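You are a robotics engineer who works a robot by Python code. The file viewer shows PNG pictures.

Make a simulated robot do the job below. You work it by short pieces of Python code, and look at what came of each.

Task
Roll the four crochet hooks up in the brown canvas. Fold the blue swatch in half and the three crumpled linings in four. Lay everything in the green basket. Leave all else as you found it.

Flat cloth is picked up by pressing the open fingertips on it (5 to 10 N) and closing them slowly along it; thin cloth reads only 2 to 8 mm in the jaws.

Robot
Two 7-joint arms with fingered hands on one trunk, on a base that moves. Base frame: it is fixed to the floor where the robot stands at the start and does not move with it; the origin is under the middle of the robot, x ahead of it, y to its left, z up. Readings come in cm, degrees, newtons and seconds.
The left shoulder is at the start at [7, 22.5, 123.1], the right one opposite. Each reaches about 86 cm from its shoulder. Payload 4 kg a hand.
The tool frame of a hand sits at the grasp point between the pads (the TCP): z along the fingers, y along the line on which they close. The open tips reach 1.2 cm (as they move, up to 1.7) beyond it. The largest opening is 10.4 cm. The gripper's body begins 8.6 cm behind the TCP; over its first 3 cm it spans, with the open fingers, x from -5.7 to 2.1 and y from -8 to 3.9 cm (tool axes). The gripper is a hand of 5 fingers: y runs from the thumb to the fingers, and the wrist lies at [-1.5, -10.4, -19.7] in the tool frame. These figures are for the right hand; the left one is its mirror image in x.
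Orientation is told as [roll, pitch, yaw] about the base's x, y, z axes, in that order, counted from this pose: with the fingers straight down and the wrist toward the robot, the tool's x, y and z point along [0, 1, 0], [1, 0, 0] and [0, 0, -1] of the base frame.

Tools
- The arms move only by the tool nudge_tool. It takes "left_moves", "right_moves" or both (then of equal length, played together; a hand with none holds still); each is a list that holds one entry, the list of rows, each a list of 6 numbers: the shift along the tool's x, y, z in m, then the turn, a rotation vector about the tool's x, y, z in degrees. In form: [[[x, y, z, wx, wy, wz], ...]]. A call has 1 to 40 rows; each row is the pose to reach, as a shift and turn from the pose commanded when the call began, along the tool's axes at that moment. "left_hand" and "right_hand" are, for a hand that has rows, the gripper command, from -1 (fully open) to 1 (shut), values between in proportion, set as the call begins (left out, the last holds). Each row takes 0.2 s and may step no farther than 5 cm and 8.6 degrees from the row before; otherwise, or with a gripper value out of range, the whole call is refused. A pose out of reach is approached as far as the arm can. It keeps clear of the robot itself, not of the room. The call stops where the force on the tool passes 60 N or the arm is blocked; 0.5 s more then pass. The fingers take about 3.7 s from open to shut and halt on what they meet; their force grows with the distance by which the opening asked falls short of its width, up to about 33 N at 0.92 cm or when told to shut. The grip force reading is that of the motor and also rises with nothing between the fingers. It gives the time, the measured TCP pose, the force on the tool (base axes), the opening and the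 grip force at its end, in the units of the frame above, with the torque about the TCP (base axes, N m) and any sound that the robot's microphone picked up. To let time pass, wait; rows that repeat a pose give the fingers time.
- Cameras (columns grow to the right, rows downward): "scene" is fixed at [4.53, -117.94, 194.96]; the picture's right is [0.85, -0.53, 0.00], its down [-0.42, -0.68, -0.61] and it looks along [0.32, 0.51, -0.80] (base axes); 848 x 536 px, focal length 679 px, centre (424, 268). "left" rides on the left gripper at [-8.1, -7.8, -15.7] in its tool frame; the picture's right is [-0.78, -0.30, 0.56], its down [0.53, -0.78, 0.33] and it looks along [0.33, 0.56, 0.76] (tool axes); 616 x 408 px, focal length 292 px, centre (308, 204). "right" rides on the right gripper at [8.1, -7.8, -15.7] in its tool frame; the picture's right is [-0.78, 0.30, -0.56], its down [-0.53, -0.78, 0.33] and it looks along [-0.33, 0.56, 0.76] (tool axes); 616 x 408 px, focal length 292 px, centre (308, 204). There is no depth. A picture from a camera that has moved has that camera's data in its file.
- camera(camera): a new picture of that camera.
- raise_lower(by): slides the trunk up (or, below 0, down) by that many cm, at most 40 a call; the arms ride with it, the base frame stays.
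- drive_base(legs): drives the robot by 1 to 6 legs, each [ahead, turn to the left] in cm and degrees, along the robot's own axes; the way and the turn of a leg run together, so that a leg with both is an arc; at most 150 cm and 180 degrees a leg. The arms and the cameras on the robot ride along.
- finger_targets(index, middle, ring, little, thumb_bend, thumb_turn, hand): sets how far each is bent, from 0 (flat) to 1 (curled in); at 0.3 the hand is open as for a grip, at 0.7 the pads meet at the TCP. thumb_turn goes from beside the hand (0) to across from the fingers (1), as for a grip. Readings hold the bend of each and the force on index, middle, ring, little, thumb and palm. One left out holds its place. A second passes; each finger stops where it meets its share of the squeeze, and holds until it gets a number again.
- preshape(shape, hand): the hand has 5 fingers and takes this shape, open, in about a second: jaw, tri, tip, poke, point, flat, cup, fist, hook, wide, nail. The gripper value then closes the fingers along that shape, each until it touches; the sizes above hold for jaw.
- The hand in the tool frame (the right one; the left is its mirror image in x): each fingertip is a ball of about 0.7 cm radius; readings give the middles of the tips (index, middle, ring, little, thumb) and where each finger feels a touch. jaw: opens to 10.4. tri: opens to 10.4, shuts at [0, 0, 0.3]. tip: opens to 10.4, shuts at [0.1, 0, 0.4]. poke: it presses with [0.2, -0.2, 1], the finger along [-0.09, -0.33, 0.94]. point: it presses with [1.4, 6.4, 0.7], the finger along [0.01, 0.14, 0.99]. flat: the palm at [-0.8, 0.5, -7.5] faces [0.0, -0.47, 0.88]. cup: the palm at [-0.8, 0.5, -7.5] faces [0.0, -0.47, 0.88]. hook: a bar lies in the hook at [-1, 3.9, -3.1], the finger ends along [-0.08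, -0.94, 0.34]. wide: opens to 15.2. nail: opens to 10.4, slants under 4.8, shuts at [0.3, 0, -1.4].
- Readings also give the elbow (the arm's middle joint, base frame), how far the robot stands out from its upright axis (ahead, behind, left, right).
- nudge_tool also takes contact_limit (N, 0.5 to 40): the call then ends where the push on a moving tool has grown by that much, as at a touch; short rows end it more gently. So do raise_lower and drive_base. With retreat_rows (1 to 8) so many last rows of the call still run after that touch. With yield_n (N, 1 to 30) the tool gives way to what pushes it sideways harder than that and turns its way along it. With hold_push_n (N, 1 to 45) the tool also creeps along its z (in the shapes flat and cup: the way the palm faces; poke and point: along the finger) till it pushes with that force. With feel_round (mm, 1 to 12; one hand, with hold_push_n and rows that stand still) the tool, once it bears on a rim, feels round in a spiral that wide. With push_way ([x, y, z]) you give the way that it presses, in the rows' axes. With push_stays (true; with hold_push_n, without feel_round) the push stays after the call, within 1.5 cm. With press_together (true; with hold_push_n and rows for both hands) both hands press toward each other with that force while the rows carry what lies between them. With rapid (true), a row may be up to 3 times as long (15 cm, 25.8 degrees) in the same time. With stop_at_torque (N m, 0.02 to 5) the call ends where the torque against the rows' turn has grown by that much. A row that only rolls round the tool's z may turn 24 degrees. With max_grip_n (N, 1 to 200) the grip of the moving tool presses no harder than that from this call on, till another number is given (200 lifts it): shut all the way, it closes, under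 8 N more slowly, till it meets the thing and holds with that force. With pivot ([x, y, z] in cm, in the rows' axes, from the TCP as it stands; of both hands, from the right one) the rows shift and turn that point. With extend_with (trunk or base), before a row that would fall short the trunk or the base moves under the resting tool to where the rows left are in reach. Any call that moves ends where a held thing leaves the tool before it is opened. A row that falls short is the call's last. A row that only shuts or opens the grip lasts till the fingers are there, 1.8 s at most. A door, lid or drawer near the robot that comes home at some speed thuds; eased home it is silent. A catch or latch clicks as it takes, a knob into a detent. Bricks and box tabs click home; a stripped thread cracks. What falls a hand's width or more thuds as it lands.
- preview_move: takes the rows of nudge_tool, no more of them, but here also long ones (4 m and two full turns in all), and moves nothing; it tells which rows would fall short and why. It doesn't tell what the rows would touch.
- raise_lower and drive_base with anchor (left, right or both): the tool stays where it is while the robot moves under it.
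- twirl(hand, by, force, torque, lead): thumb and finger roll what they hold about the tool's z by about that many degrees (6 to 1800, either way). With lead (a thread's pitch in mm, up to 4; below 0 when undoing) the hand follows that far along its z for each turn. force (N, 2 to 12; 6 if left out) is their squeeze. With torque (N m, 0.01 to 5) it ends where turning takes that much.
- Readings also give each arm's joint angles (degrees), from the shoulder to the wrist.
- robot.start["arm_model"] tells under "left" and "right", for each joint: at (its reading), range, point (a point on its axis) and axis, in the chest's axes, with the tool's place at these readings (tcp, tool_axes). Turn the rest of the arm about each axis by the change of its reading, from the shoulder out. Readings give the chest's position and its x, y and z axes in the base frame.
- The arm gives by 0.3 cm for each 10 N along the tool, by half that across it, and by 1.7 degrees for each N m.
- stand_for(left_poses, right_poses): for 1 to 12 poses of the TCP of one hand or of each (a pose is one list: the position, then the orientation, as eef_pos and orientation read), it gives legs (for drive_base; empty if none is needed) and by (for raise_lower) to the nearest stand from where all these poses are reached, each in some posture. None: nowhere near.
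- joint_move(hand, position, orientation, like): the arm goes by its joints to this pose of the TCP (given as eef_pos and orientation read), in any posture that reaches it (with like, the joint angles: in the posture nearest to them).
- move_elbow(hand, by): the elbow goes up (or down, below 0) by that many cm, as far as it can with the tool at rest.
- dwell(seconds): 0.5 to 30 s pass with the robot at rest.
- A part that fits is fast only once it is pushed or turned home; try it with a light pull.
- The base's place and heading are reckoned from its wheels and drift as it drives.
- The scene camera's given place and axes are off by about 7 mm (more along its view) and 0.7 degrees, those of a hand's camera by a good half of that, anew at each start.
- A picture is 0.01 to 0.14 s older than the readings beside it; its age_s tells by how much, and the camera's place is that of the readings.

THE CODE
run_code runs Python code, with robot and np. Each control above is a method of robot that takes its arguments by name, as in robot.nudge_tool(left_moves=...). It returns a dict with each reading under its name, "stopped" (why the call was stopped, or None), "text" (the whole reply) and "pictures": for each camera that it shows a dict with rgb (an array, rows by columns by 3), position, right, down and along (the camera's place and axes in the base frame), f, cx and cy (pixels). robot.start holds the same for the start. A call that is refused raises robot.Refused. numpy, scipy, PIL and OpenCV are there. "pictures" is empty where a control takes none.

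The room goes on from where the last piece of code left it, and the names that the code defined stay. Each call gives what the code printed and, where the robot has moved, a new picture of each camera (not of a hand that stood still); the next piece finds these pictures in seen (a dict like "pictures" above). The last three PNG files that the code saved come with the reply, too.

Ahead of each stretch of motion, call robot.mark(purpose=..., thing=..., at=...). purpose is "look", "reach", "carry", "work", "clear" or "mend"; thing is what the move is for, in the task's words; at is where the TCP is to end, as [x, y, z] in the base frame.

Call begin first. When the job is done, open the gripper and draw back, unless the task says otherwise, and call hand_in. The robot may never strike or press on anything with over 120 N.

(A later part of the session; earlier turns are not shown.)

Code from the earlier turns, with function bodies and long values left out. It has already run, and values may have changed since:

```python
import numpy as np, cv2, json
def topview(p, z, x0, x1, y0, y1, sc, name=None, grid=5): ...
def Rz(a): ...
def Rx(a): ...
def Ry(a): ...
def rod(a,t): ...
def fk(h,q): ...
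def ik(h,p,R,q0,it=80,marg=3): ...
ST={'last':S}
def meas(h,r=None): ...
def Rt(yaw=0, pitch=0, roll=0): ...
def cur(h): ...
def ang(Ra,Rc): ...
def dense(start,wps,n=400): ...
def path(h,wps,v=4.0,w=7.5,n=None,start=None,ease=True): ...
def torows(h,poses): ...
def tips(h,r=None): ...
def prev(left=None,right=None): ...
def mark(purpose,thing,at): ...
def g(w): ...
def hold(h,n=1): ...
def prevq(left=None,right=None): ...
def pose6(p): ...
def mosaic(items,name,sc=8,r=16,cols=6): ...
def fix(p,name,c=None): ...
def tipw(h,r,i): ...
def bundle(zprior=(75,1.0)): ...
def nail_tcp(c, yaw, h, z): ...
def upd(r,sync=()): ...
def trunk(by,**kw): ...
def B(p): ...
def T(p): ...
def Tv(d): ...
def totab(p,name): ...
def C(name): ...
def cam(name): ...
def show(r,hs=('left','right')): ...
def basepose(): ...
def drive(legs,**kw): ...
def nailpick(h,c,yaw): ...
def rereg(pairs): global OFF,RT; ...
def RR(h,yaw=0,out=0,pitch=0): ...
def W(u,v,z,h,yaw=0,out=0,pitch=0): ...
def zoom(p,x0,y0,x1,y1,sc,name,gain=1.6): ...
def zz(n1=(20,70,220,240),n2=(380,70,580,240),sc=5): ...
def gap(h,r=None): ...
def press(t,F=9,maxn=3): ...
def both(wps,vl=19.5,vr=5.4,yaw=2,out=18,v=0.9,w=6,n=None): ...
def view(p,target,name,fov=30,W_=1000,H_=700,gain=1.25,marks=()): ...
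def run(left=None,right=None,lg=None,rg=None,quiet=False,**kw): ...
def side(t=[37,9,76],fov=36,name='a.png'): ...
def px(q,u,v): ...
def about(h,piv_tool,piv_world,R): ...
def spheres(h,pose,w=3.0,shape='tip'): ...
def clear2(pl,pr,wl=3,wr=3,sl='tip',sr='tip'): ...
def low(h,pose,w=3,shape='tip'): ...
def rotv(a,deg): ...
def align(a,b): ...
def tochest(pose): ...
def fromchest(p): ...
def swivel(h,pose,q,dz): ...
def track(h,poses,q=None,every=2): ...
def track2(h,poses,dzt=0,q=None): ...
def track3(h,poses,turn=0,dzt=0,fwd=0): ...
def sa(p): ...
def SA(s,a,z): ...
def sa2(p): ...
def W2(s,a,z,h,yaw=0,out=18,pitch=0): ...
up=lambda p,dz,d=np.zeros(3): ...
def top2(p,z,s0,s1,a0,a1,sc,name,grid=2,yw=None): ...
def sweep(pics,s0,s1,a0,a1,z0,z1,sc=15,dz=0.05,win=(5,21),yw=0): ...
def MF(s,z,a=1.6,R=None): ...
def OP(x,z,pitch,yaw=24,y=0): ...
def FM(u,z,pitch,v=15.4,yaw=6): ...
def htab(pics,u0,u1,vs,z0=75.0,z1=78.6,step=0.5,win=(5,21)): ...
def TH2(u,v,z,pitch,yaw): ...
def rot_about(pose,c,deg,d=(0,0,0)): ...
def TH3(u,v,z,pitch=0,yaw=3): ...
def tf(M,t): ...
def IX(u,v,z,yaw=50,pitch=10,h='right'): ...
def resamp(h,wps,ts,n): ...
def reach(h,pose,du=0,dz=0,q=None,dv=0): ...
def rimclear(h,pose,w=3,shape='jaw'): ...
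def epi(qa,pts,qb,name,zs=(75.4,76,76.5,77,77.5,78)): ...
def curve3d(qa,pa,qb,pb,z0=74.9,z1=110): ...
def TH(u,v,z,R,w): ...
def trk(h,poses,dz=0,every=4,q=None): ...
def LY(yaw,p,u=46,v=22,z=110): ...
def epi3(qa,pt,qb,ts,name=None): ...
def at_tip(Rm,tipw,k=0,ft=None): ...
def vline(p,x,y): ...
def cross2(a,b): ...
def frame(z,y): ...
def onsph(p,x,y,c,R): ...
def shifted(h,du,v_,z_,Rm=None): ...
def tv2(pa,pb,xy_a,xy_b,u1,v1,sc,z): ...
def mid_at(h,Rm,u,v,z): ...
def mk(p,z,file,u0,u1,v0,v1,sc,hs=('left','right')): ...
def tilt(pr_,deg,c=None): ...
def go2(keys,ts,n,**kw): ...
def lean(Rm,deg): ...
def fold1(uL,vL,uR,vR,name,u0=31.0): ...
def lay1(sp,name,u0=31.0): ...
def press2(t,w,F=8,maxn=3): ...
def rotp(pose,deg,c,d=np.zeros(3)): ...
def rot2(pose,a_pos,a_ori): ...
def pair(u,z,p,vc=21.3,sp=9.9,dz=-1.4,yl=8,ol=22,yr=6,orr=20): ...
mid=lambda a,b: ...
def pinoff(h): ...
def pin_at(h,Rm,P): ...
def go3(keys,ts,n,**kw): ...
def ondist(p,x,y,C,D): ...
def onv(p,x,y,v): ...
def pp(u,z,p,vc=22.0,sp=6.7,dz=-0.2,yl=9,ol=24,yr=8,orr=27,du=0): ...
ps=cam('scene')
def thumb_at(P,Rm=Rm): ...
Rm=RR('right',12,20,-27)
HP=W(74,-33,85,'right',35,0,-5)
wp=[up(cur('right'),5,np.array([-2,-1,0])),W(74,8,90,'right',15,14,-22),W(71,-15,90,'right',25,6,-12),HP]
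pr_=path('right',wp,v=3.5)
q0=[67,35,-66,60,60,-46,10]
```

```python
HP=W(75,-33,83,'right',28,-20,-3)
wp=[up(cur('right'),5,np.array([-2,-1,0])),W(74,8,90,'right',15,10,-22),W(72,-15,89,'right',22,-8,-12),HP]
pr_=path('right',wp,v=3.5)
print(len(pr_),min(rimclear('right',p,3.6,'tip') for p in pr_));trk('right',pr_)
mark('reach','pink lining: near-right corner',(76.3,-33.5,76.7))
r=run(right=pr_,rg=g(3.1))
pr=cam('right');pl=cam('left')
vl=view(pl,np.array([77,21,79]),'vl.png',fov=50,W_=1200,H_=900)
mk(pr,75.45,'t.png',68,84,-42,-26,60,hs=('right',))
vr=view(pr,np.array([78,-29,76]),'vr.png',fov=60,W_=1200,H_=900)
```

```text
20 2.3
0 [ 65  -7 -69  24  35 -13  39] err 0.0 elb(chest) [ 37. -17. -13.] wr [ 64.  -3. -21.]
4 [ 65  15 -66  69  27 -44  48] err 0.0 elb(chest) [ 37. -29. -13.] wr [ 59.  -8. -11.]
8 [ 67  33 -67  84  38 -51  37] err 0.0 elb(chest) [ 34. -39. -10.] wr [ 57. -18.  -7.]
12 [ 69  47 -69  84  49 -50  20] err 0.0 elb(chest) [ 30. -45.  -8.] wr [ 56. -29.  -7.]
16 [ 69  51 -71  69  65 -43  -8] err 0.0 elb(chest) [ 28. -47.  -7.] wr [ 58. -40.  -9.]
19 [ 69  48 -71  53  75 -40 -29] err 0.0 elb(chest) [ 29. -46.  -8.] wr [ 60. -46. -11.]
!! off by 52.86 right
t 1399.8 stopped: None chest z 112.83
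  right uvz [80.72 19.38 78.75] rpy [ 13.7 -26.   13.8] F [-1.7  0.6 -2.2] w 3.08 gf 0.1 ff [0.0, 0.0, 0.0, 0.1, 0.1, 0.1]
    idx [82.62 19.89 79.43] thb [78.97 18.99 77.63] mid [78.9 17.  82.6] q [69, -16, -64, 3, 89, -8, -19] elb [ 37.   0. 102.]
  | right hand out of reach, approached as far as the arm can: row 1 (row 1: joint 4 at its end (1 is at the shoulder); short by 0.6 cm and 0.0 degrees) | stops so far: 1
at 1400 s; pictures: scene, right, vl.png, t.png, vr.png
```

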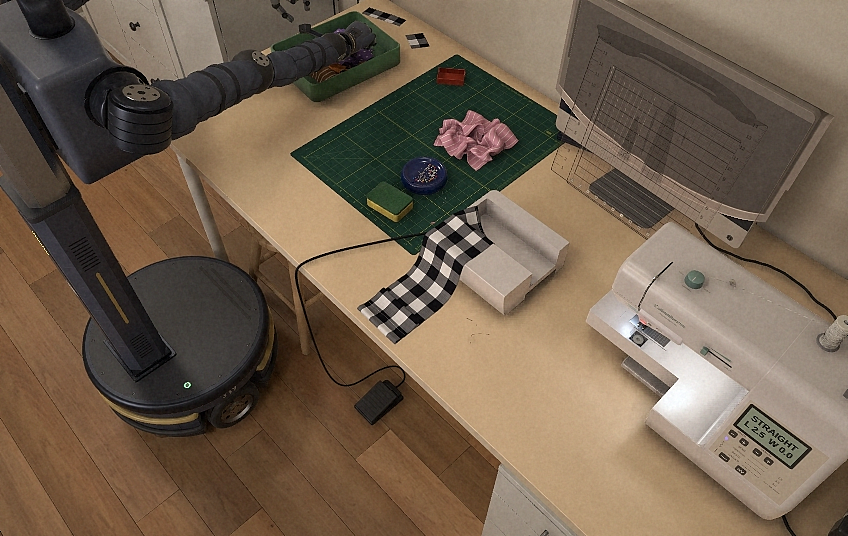

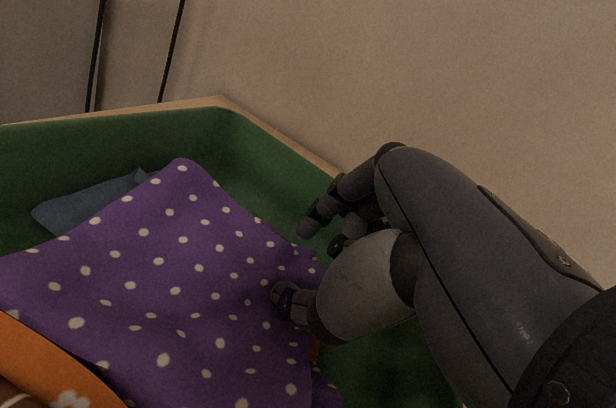

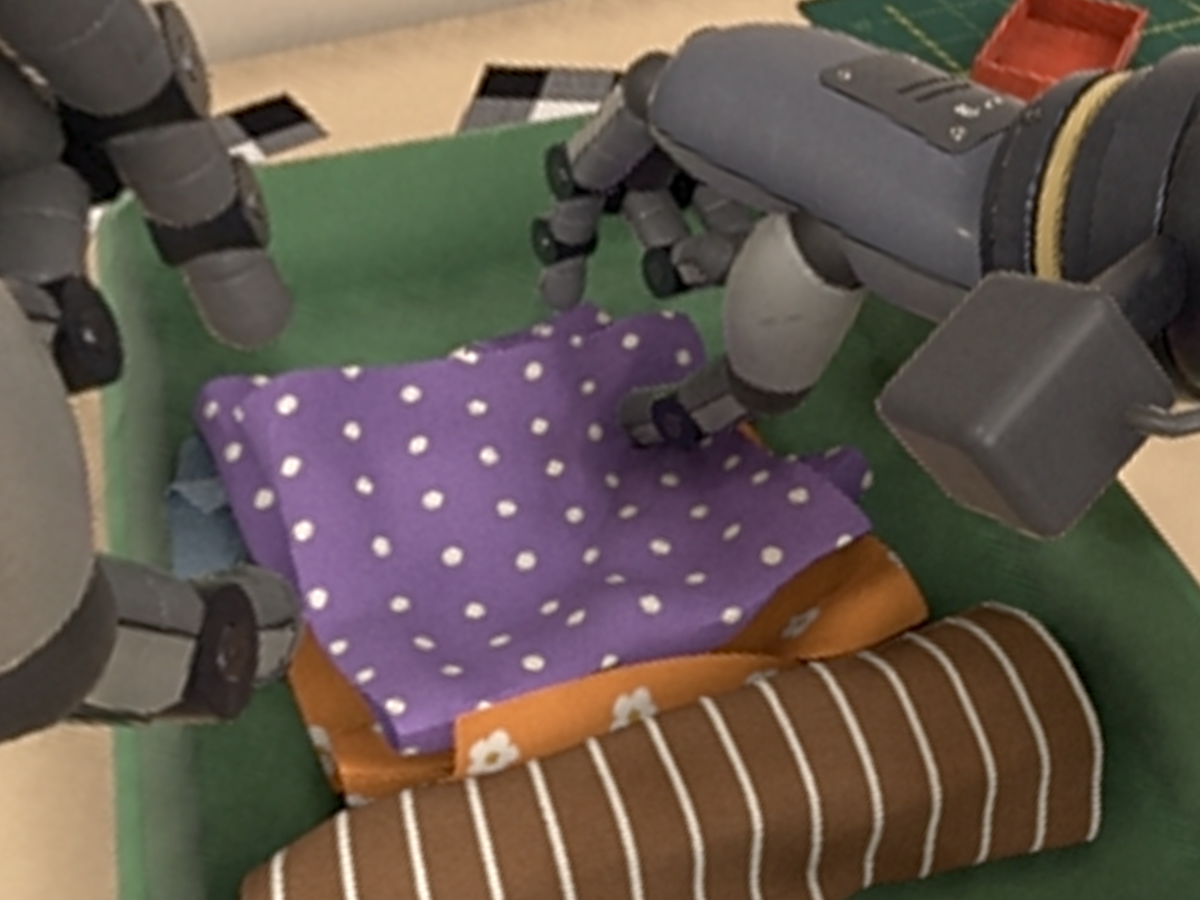

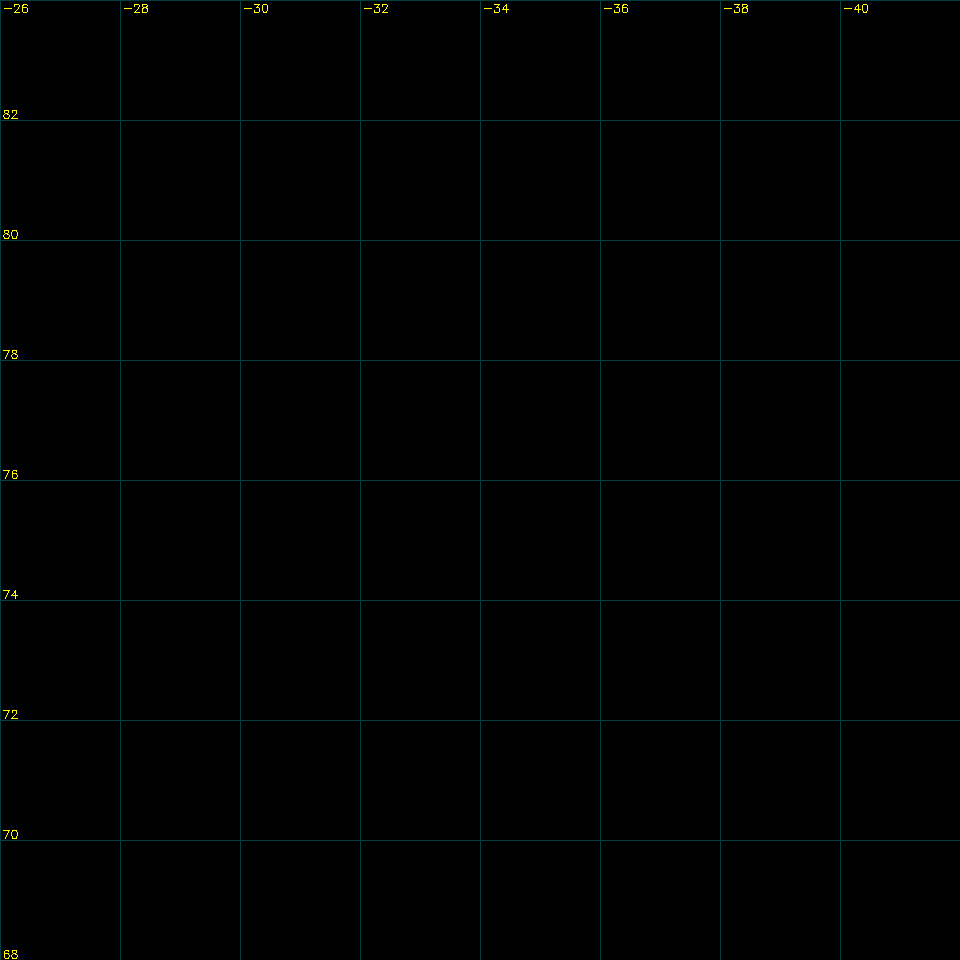

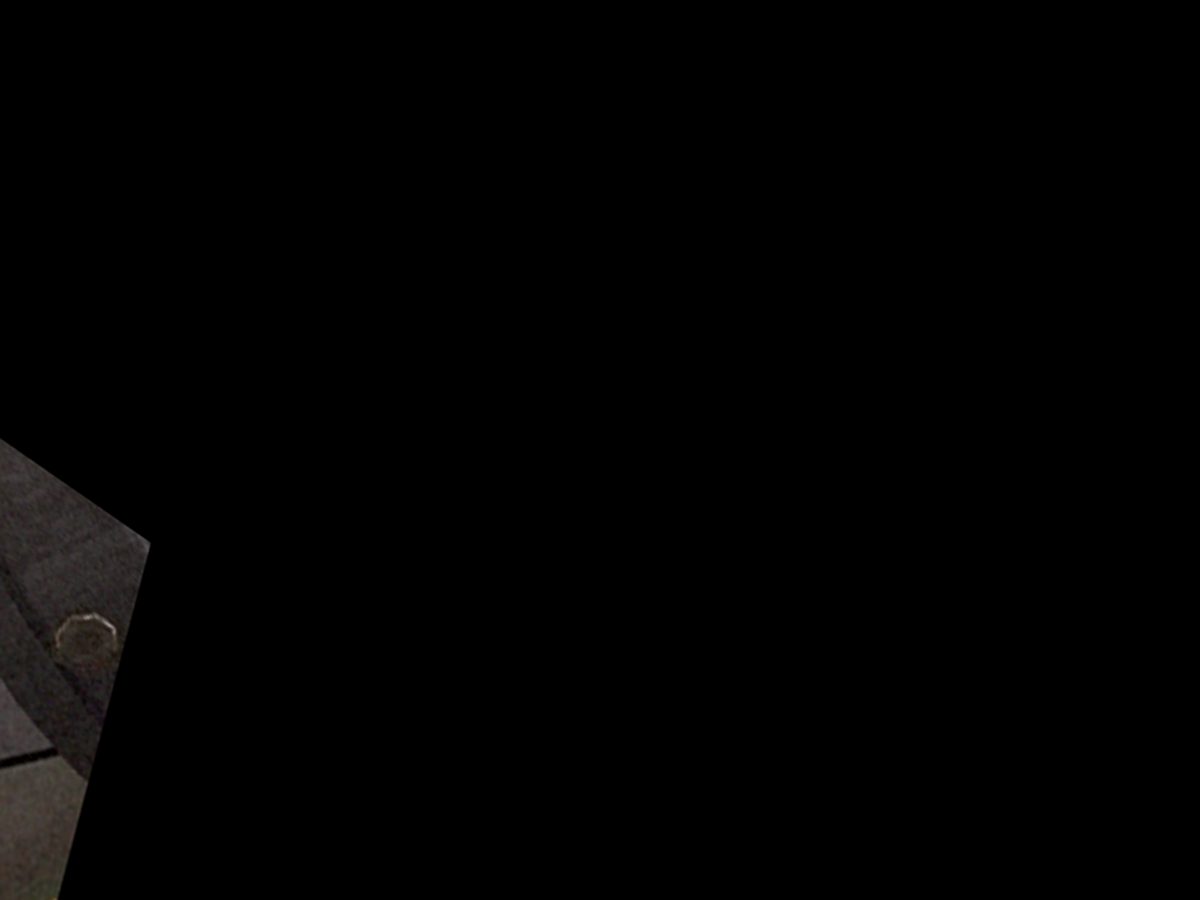

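```python
c=cur('right');s1=up(c,1.5,np.array([-0.9,-0.4,0]))
wp=[up(c,5,np.array([-2.5,-1.2,0])),W(74,8,90,'right',15,10,-22),W(72,-15,89,'right',22,-8,-12),HP]
pr_=[s1]+path('right',wp,v=3.5,start=s1,n=20)[1:]
pv=robot.preview_move(right_moves=[torows('right',pr_)]);print(pv['text'][:400])
r=run(right=pr_,rg=g(3.1))
pr=cam('right');pl=cam('left')
vl=view(pl,np.array([77,21,79]),'vl.png',fov=50,W_=1200,H_=900)
mk(pr,75.45,'t.png',68,84,-42,-26,60,hs=('right',))
vr=view(pr,np.array([78,-29,76]),'vr.png',fov=60,W_=1200,H_=900)
```

```text
right hand would fall short: row 1, 2, 3, 4, 5, 6, 7, 8, 9, 10, 11, 12, 13, 14, 15, 16, 17, 18, 19, 20 (row 1: joint 4 at its end (1 is at the shoulder); short by 1.7 cm and 0.0 degrees; another posture of the arm reaches the last pose; with extend_with the robot looks for a place from which the rows are in reach)
right fingertips at the last pose, as now bent (base frame): [[82.3, -16.2, 82.6], [
!! off by 52.88 right
t 1400.6 stopped: None chest z 112.84
  right uvz [80.71 19.4  78.78] rpy [ 13.7 -26.1  13.8] F [-1.6  0.8 -2.2] w 3.1 gf 0.0 ff [0.0, 0.0, 0.0, 0.0, 0.0, 0.1]
    idx [82.85 19.96 79.43] thb [78.67 18.94 77.47] mid [78.9 17.  82.6] q [69, -16, -64, 3, 89, -8, -19] elb [ 37.   0. 102.]
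  | right hand out of reach, approached as far as the arm can: row 1 (row 1: joint 4 at its end (1 is at the shoulder); short by 1.7 cm and 0.0 degrees) | stops so far: 1
at 1401 s; pictures: scene, vl.png, t.png, vr.png
```

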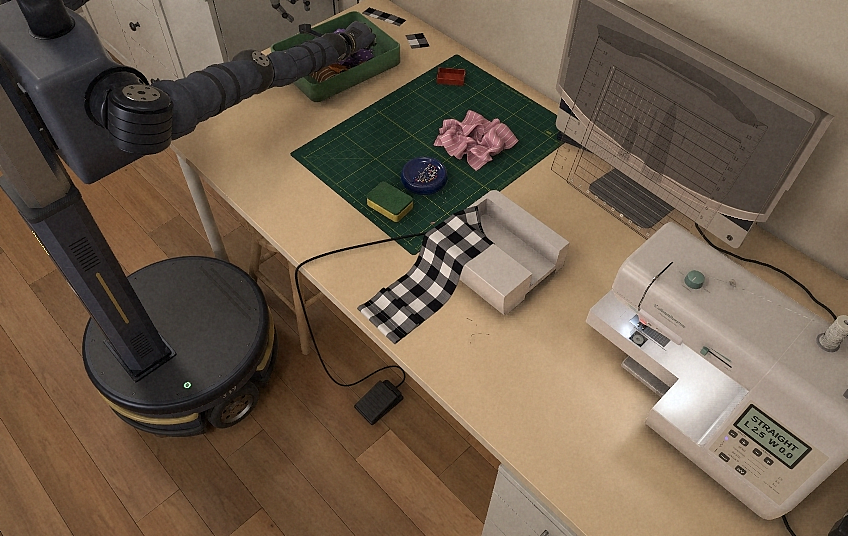

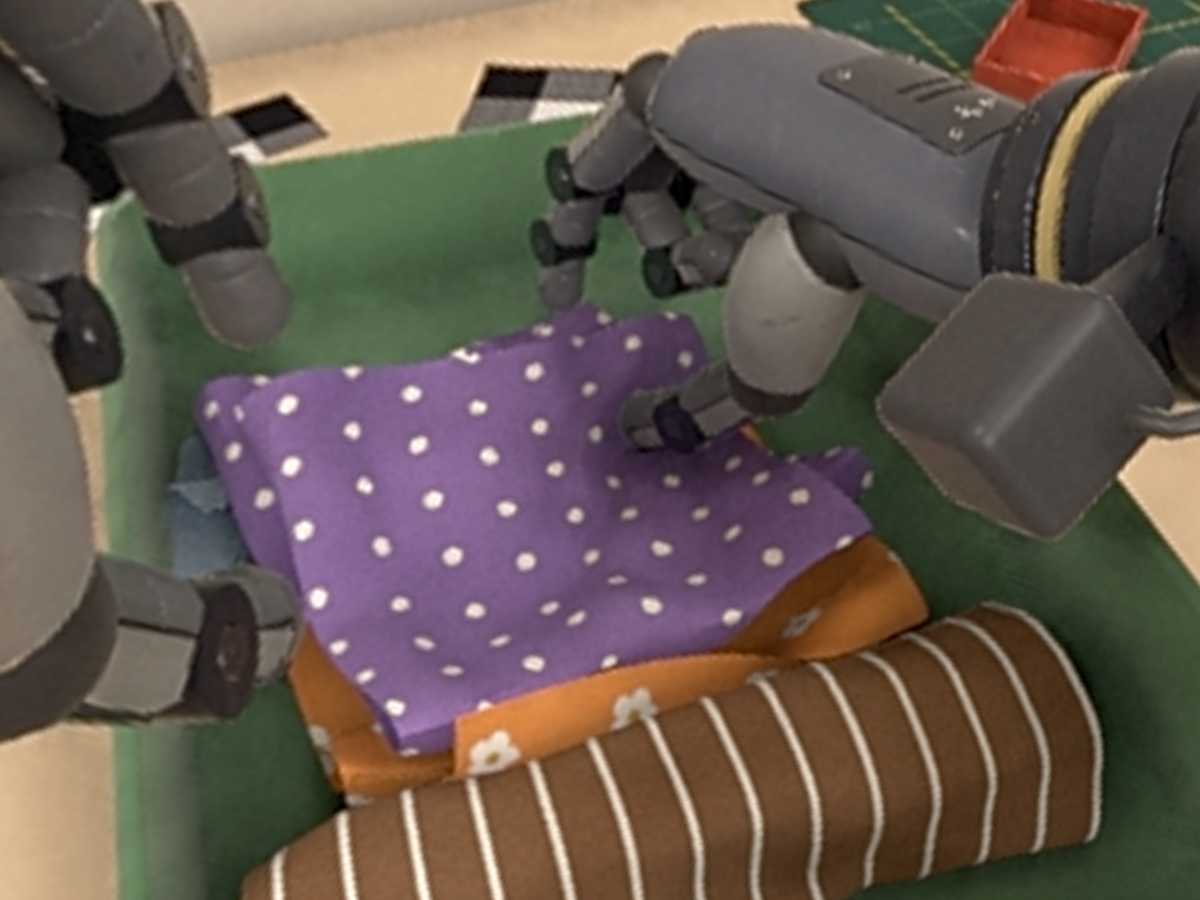

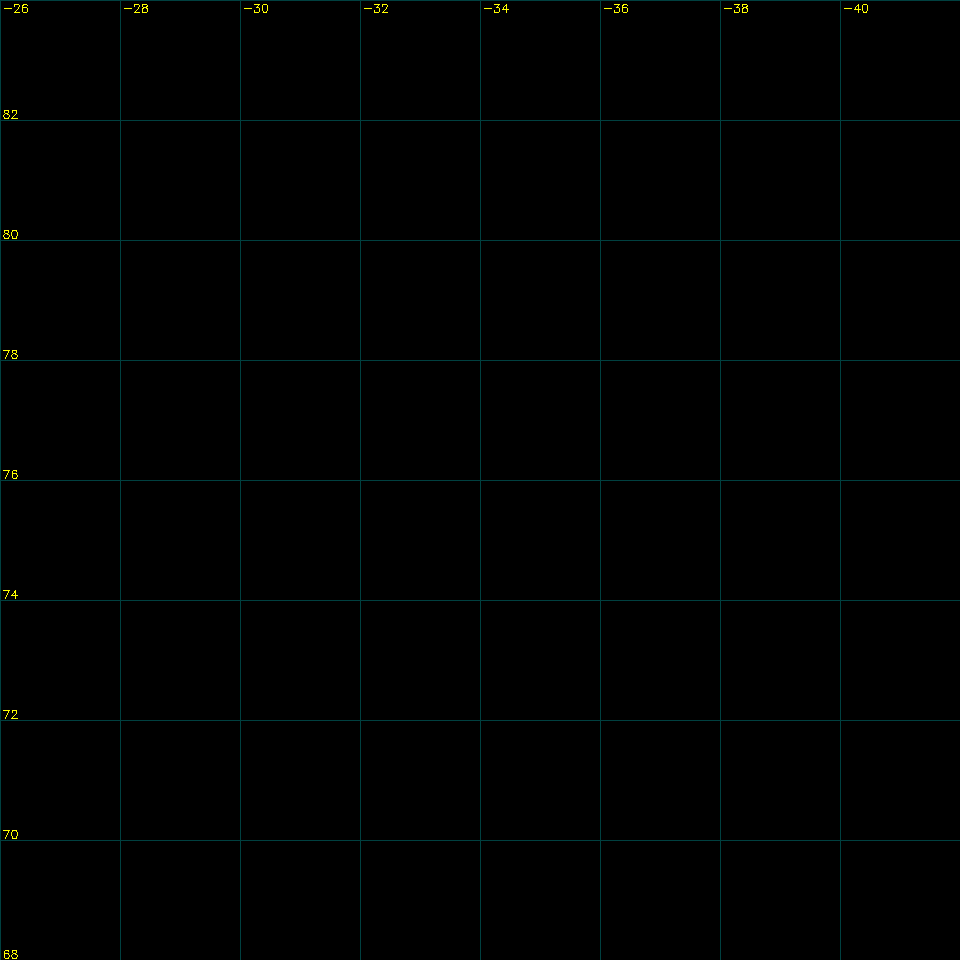

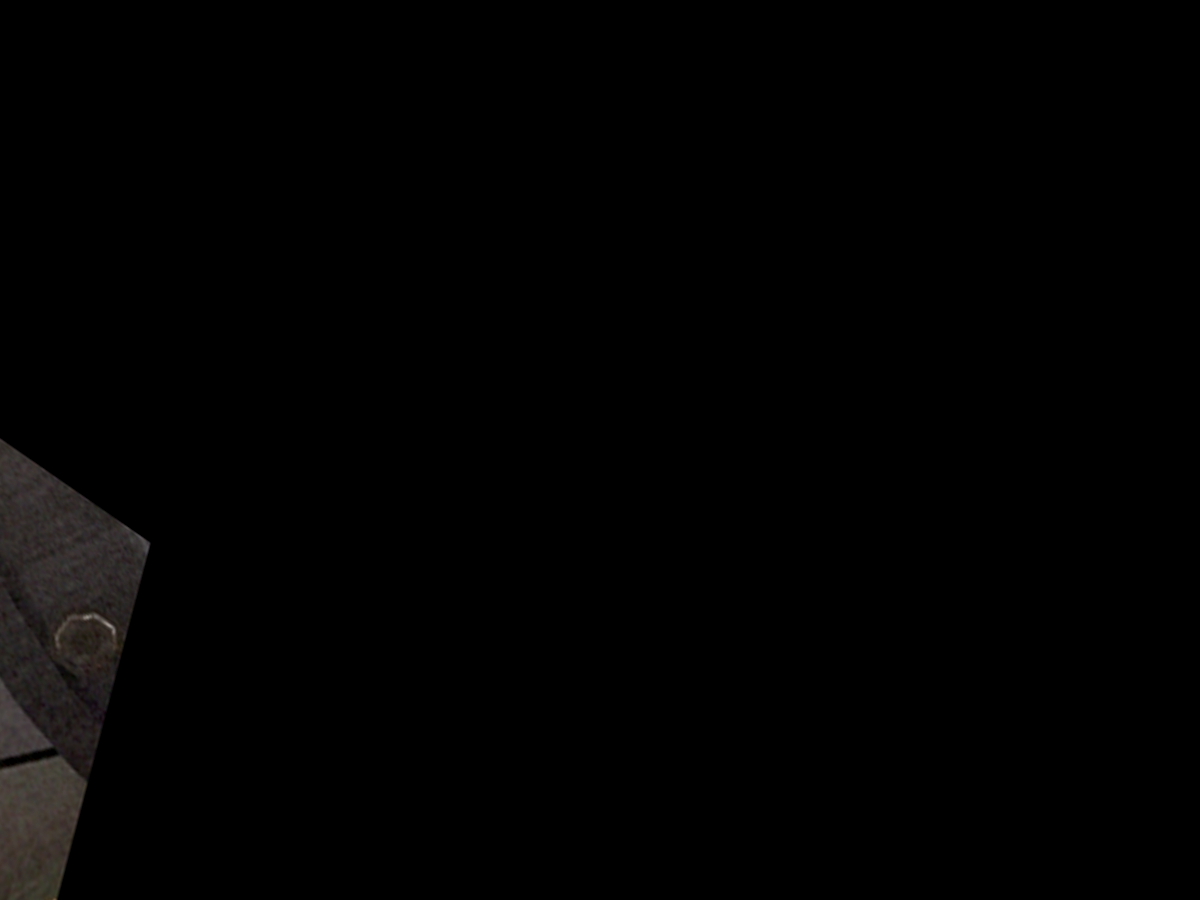

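```python
c=cur('right')
tail=[W(74,8,90,'right',15,10,-22),W(72,-15,89,'right',22,-8,-12),HP]
for d in [(0,0,2),(0.5,0,2),(0.8,0,2),(1.2,0,2),(1.6,0,2),(2,0,2),(1,1,2),(0,0,4),(1.5,0,4),(2.5,0,4),(0,-2,2),(0,2,2),(-2,-1,4)]:
    s1=(c[0]+np.array(d,float),c[1])
    pr_=[s1]+path('right',[up(c,6,np.array([-2,-1.2,0]))]+tail,start=s1,n=19)
    try:
        pv=robot.preview_move(right_moves=[torows('right',pr_)]);print(d,pv['text'].split('\n')[0][:200])
    except Exception as e: print(d,e)
```

```text
(0, 0, 2) right hand would fall short: row 1, 2, 3, 4, 5, 6, 7, 8, 9, 10, 11, 12, 13, 14, 15, 16, 17, 18, 19, 20 (row 1: joint 4 at its end (1 is at the shoulder); short by 1.7 cm and 0.0 degrees; another postu
(0.5, 0, 2) right hand would fall short: row 2, 3, 4, 5, 6, 7, 8, 9, 10, 11, 12, 13, 14, 15, 16, 17, 18, 19, 20 (row 2: joint 4 at its end (1 is at the shoulder); short by 1.2 cm and 0.0 degrees; another posture 
(0.8, 0, 2) every row is in reach
(1.2, 0, 2) right hand would fall short: row 1 (row 1: the arm is stretched; short by 1.2 cm and 0.0 degrees; another posture of the arm reaches the last pose; with extend_with the robot looks for a place from wh
(1.6, 0, 2) right hand would fall short: row 1 (row 1: the arm is stretched; short by 1.8 cm and 0.0 degrees; another posture of the arm reaches the last pose; with extend_with the robot looks for a place from wh
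(2, 0, 2) right hand would fall short: row 1, 3 (row 1: the arm is stretched; short by 2.6 cm and 0.0 degrees; another posture of the arm reaches the last pose; with extend_with the robot looks for a place from
(1, 1, 2) right hand would fall short: row 1 (row 1: the arm is stretched; short by 1.3 cm and 0.0 degrees; another posture of the arm reaches the last pose; with extend_with the robot looks for a place from wh
(0, 0, 4) right hand would fall short: row 1, 2, 3, 4, 5, 6, 7, 8, 9, 10, 11, 12, 13, 14, 15, 16, 17, 18, 19, 20 (row 1: joint 4 at its end (1 is at the shoulder); short by 3.7 cm and 0.0 degrees; another postu
(1.5, 0, 4) right hand would fall short: row 2, 3, 4, 5, 6, 7, 8, 9, 10, 11, 12, 13, 14, 15, 16, 17, 18, 19, 20 (row 2: joint 4 at its end (1 is at the shoulder); short by 0.9 cm and 0.0 degrees; another posture 
(2.5, 0, 4) right hand would fall short: row 1 (row 1: the arm is stretched; short by 3.6 cm and 0.0 degrees; another posture of the arm reaches the last pose; with extend_with the robot looks for a place from wh
(0, -2, 2) right hand would fall short: row 1, 2, 3, 4, 5, 6, 7, 8, 9, 10, 11, 12, 13, 14, 15, 16, 17, 18, 19, 20 (row 1: joint 4 at its end (1 is at the shoulder); short by 2.6 cm and 0.0 degrees; another postu
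(0, 2, 2) right hand would fall short: row 2, 3, 4, 5, 6, 7, 8, 9, 10, 11, 12, 13, 14, 15, 16, 17, 18, 19, 20 (row 2: joint 4 at its end (1 is at the shoulder); short by 1.0 cm and 0.0 degrees; another posture 
(-2, -1, 4) right hand would fall short: row 1, 2, 3, 4, 5, 6, 7, 8, 9, 10, 11, 12, 13, 14, 15, 16, 17, 18, 19, 20 (row 1: joint 4 at its end (1 is at the shoulder); short by 4.5 cm and 0.0 degrees; another postu
at 1401 s; pictures: scene
```

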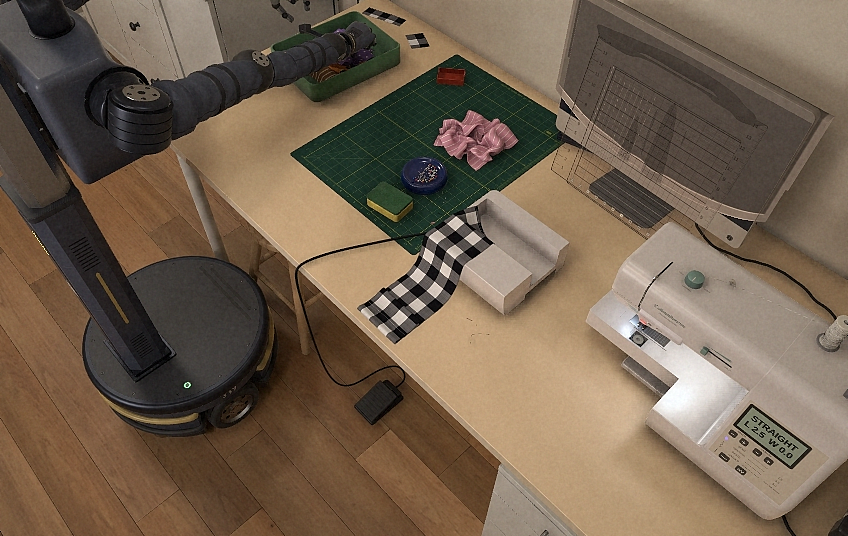

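```python
s1=(c[0]+np.array((0.8,0,2),float),c[1])
pr_=[s1]+path('right',[up(c,6,np.array([-2,-1.2,0]))]+tail,start=s1,n=19)
r=run(right=pr_,rg=g(3.1))
pr=cam('right');pl=cam('left')
vl=view(pl,np.array([77,21,79]),'vl.png',fov=50,W_=1200,H_=900)
if cur('right')[0][1]<0:
    mk(pr,75.45,'t.png',68,84,-42,-26,60,hs=('right',))
    vr=view(pr,np.array([78,-29,76]),'vr.png',fov=60,W_=1200,H_=900)
```

```text
t 1406.1 stopped: None chest z 112.85
  right uvz [ 74.85 -32.95  82.91] rpy [-21.2  -2.8  28.1] F [-0.7  0.4  1.9] w 3.1 gf 0.1 ff [0.0, 0.0, 0.0, 0.0, 0.1, 0.0]
    idx [ 76.95 -32.04  82.69] thb [ 72.75 -34.19  82.56] mid [ 73.8 -32.4  87.6] q [53, 39, -30, 54, 52, -53, -38] elb [ 31. -31.  99.]
  | stops so far: 1
at 1406 s; pictures: scene, right, vl.png, t.png, vr.png
```

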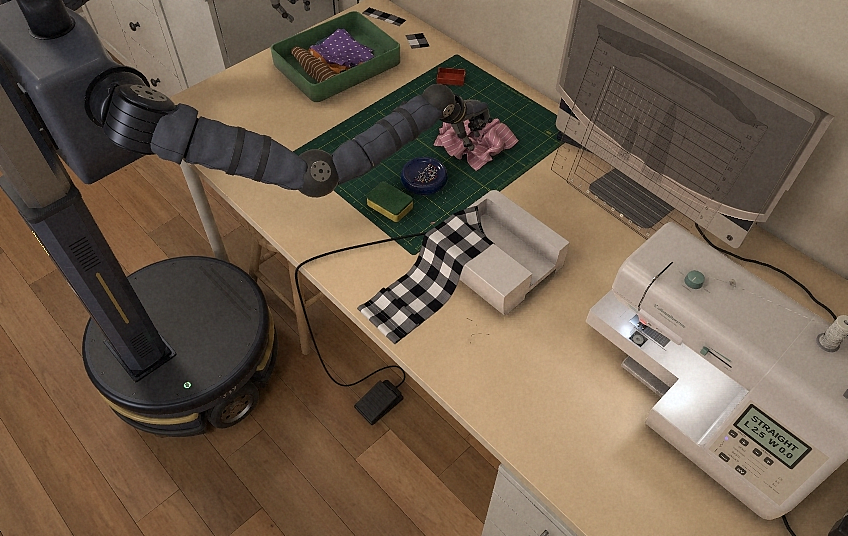

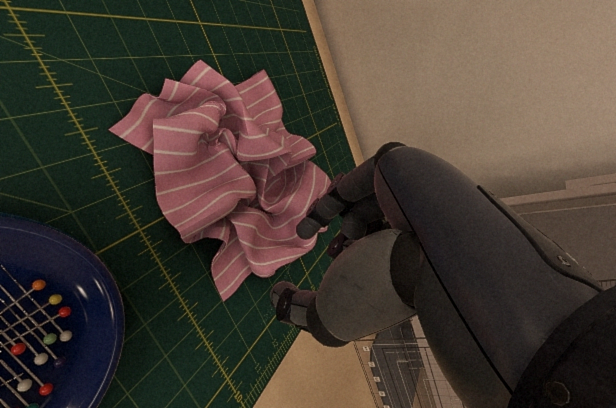

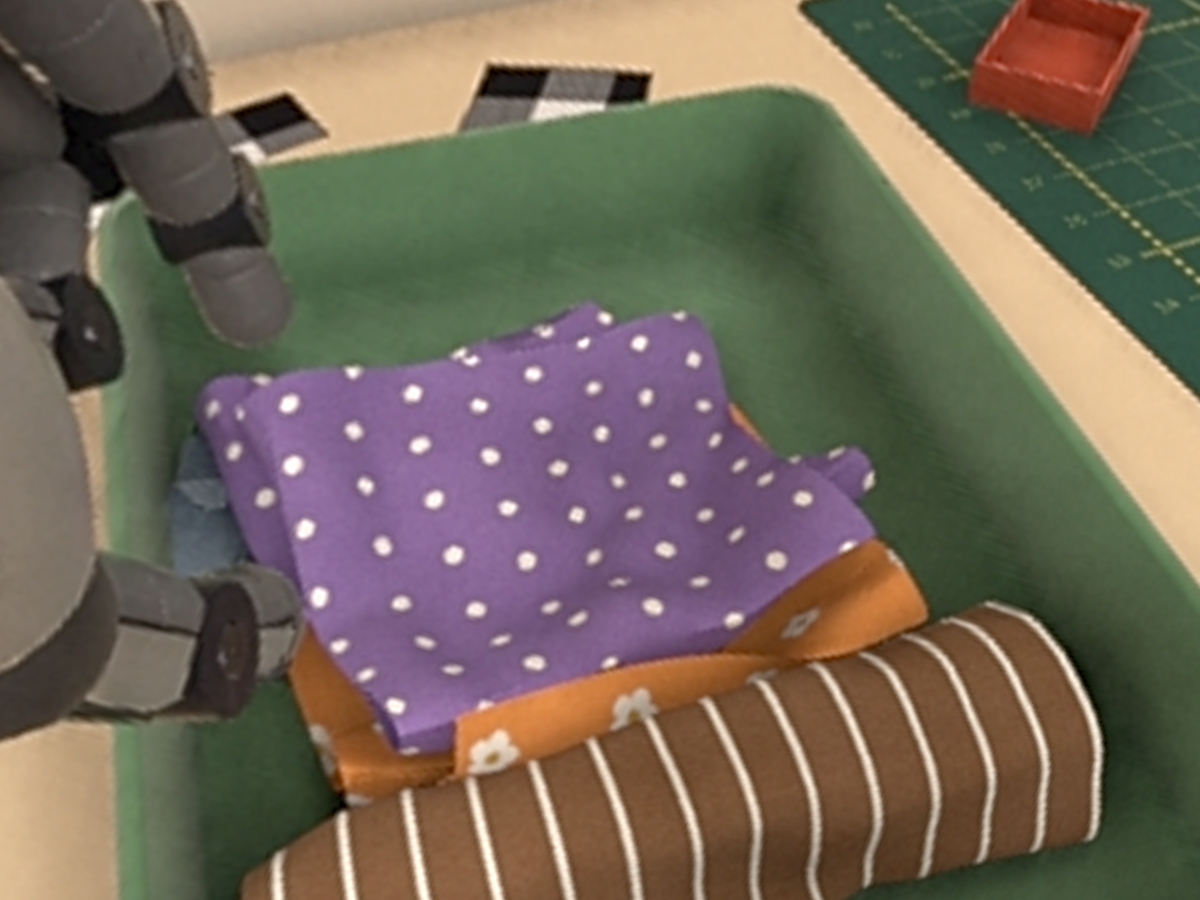

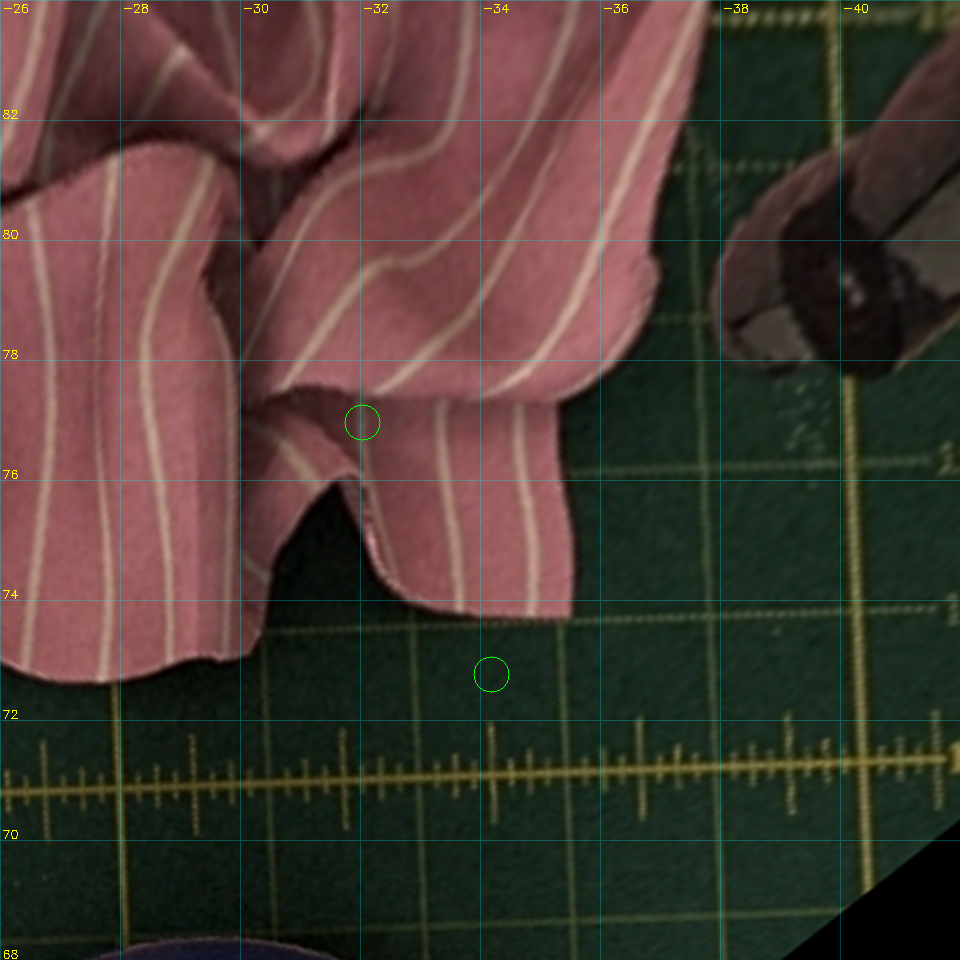

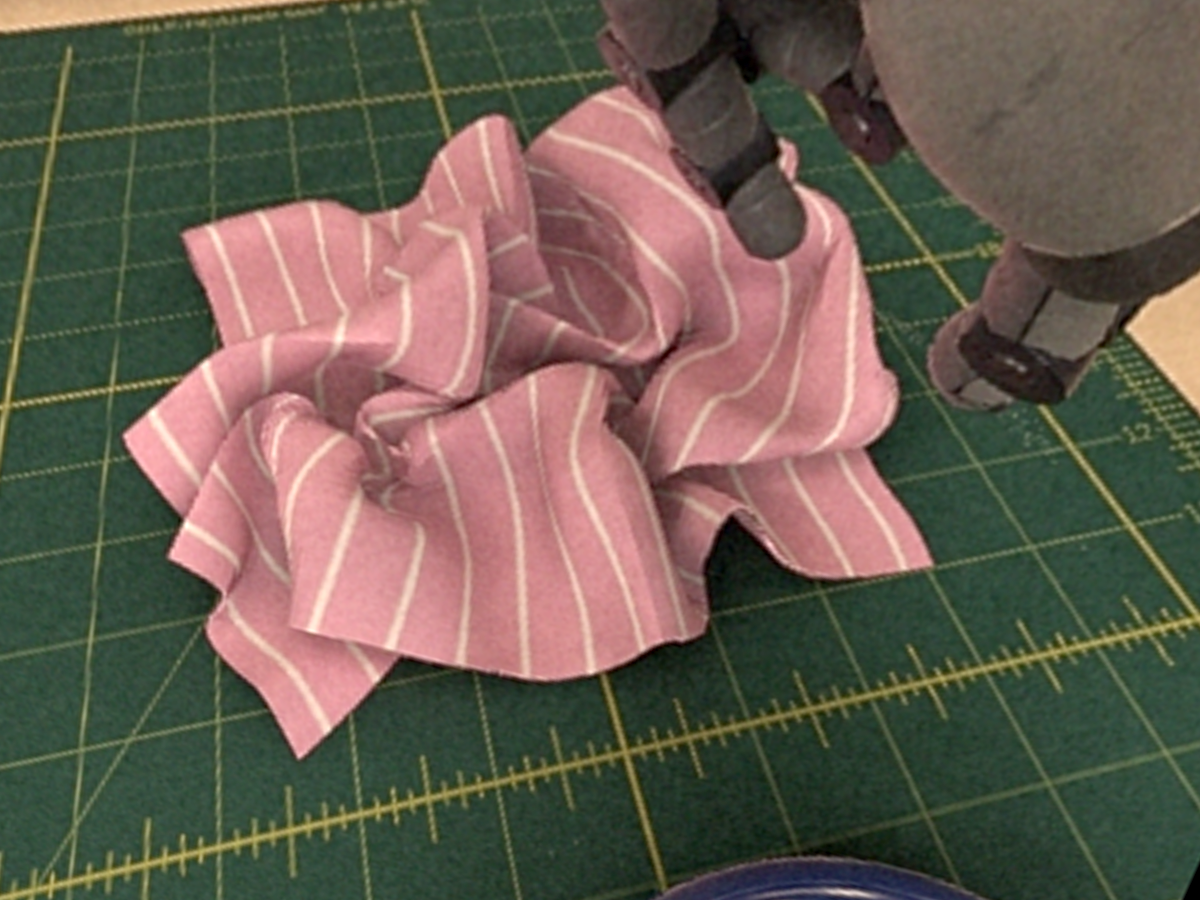

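```python
ft=np.array(ST['last']['right_fingertips']);print(ft[[0,4]])
Rm=RR('right',35,-24,-5)
def th_at(P,w,Rm): return (np.array(P,float)-Rm@np.array([0,-(w/2+0.78),0.3]),Rm)
A=th_at([74.45,-34.7,75.95],0.8,Rm);Bp=th_at([74.45,-34.7,75.95],3.2,Rm)
d=Rm[:,1].copy();d[2]=0
pr_=path('right',[up(A,1.6,-1.2*d),up(A,0.35,-0.5*d),A],n=10)
trk('right',pr_+[Bp],every=5);print(low('right',A,0.8))
pv=robot.preview_move(right_moves=[torows('right',pr_+[Bp])]);print(pv['text'].split('\n')[0][:200])
if 'every row' in pv['text']:
    r=run(right=pr_,rg=g(0.8))
    pr=cam('right');vr=view(pr,np.array([76,-33,76]),'vr.png',fov=50,W_=1200,H_=900)
```

```text
[[-0.06  2.27  0.38]
 [-0.02 -2.45  0.26]]
0 [ 53  39 -30  54  52 -53 -38] err 0.0 elb(chest) [ 29. -42. -14.] wr [ 60. -46. -12.]
5 [ 48  39 -29  51  58 -45 -51] err 0.0 elb(chest) [ 28. -43. -16.] wr [ 58. -47. -17.]
10 [ 51  34 -30  42  59 -41 -57] err 0.0 elb(chest) [ 30. -40. -16.] wr [ 60. -46. -19.]
75.01
every row is in reach
t 1408.4 stopped: None chest z 112.86
  right uvz [ 75.22 -33.96  76.51] rpy [-26.9  -4.2  34.7] F [-2.5  0.2  6.3] w 0.62 gf 0.0 ff [0.1, 0.0, 0.1, 0.0, 2.4, 0.0]
    idx [ 76.21 -33.41  76.13] thb [ 74.38 -34.85  76.17] mid [ 73.9 -33.3  81.1] q [49, 36, -29, 46, 58, -41, -55] elb [ 31. -30.  96.]
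  | right_touch: [-, -, -, -, [0.29, -1.61, 1.19]] | stops so far: 1
at 1408 s; pictures: scene, right, vr.png
```

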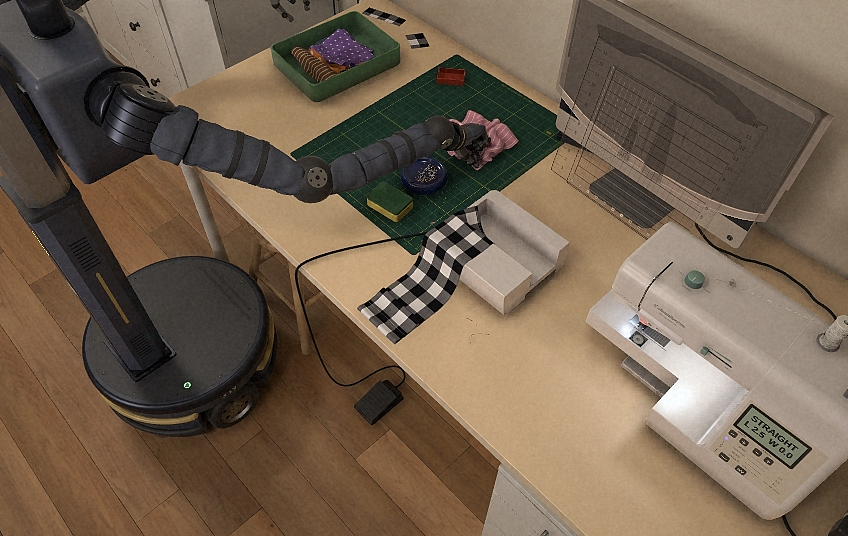

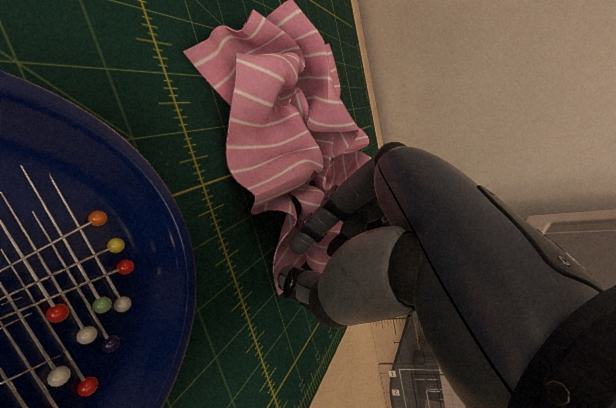

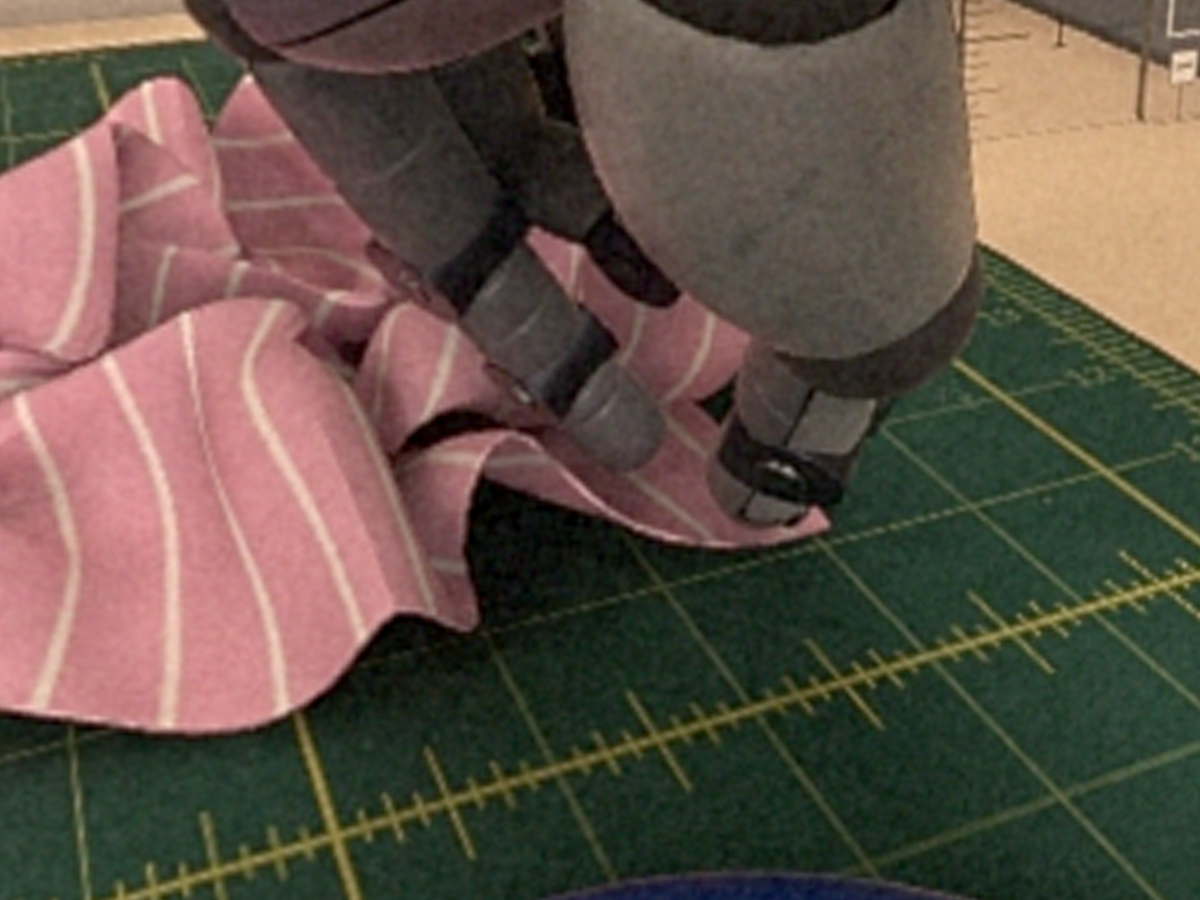

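```python
mark('work','pink lining: free its near-right corner and pinch it',Bp[0])
Bp=th_at([74.5,-34.7,76.0],3.3,Rm)
r=run(right=path('right',[Bp],n=5,ease=False),rg=g(3.3))
pr=cam('right');vr=view(pr,np.array([76,-33,76]),'vr.png',fov=50,W_=1200,H_=900)
vs=view(cam('scene'),np.array([78,-31,76]),'vs.png',fov=8,W_=1000,H_=750)
```

```text
t 1409.8 stopped: None chest z 112.86
  right uvz [ 76.23 -33.33  76.65] rpy [-27.   -3.9  34.7] F [-4.1 -1.1  6.7] w 3.56 gf 0.0 ff [0.0, 0.0, 0.1, 0.0, 4.2, 0.0]
    idx [ 78.22 -32.17  76.43] thb [ 73.78 -35.19  76.17] mid [ 74.9 -32.6  81.2] q [51, 34, -30, 42, 58, -41, -56] elb [ 32. -29.  97.]
  | right_touch: [-, -, -, -, [0.45, -3.46, 1.15]] | stops so far: 1
at 1410 s; pictures: scene, right, vr.png, vs.png
```

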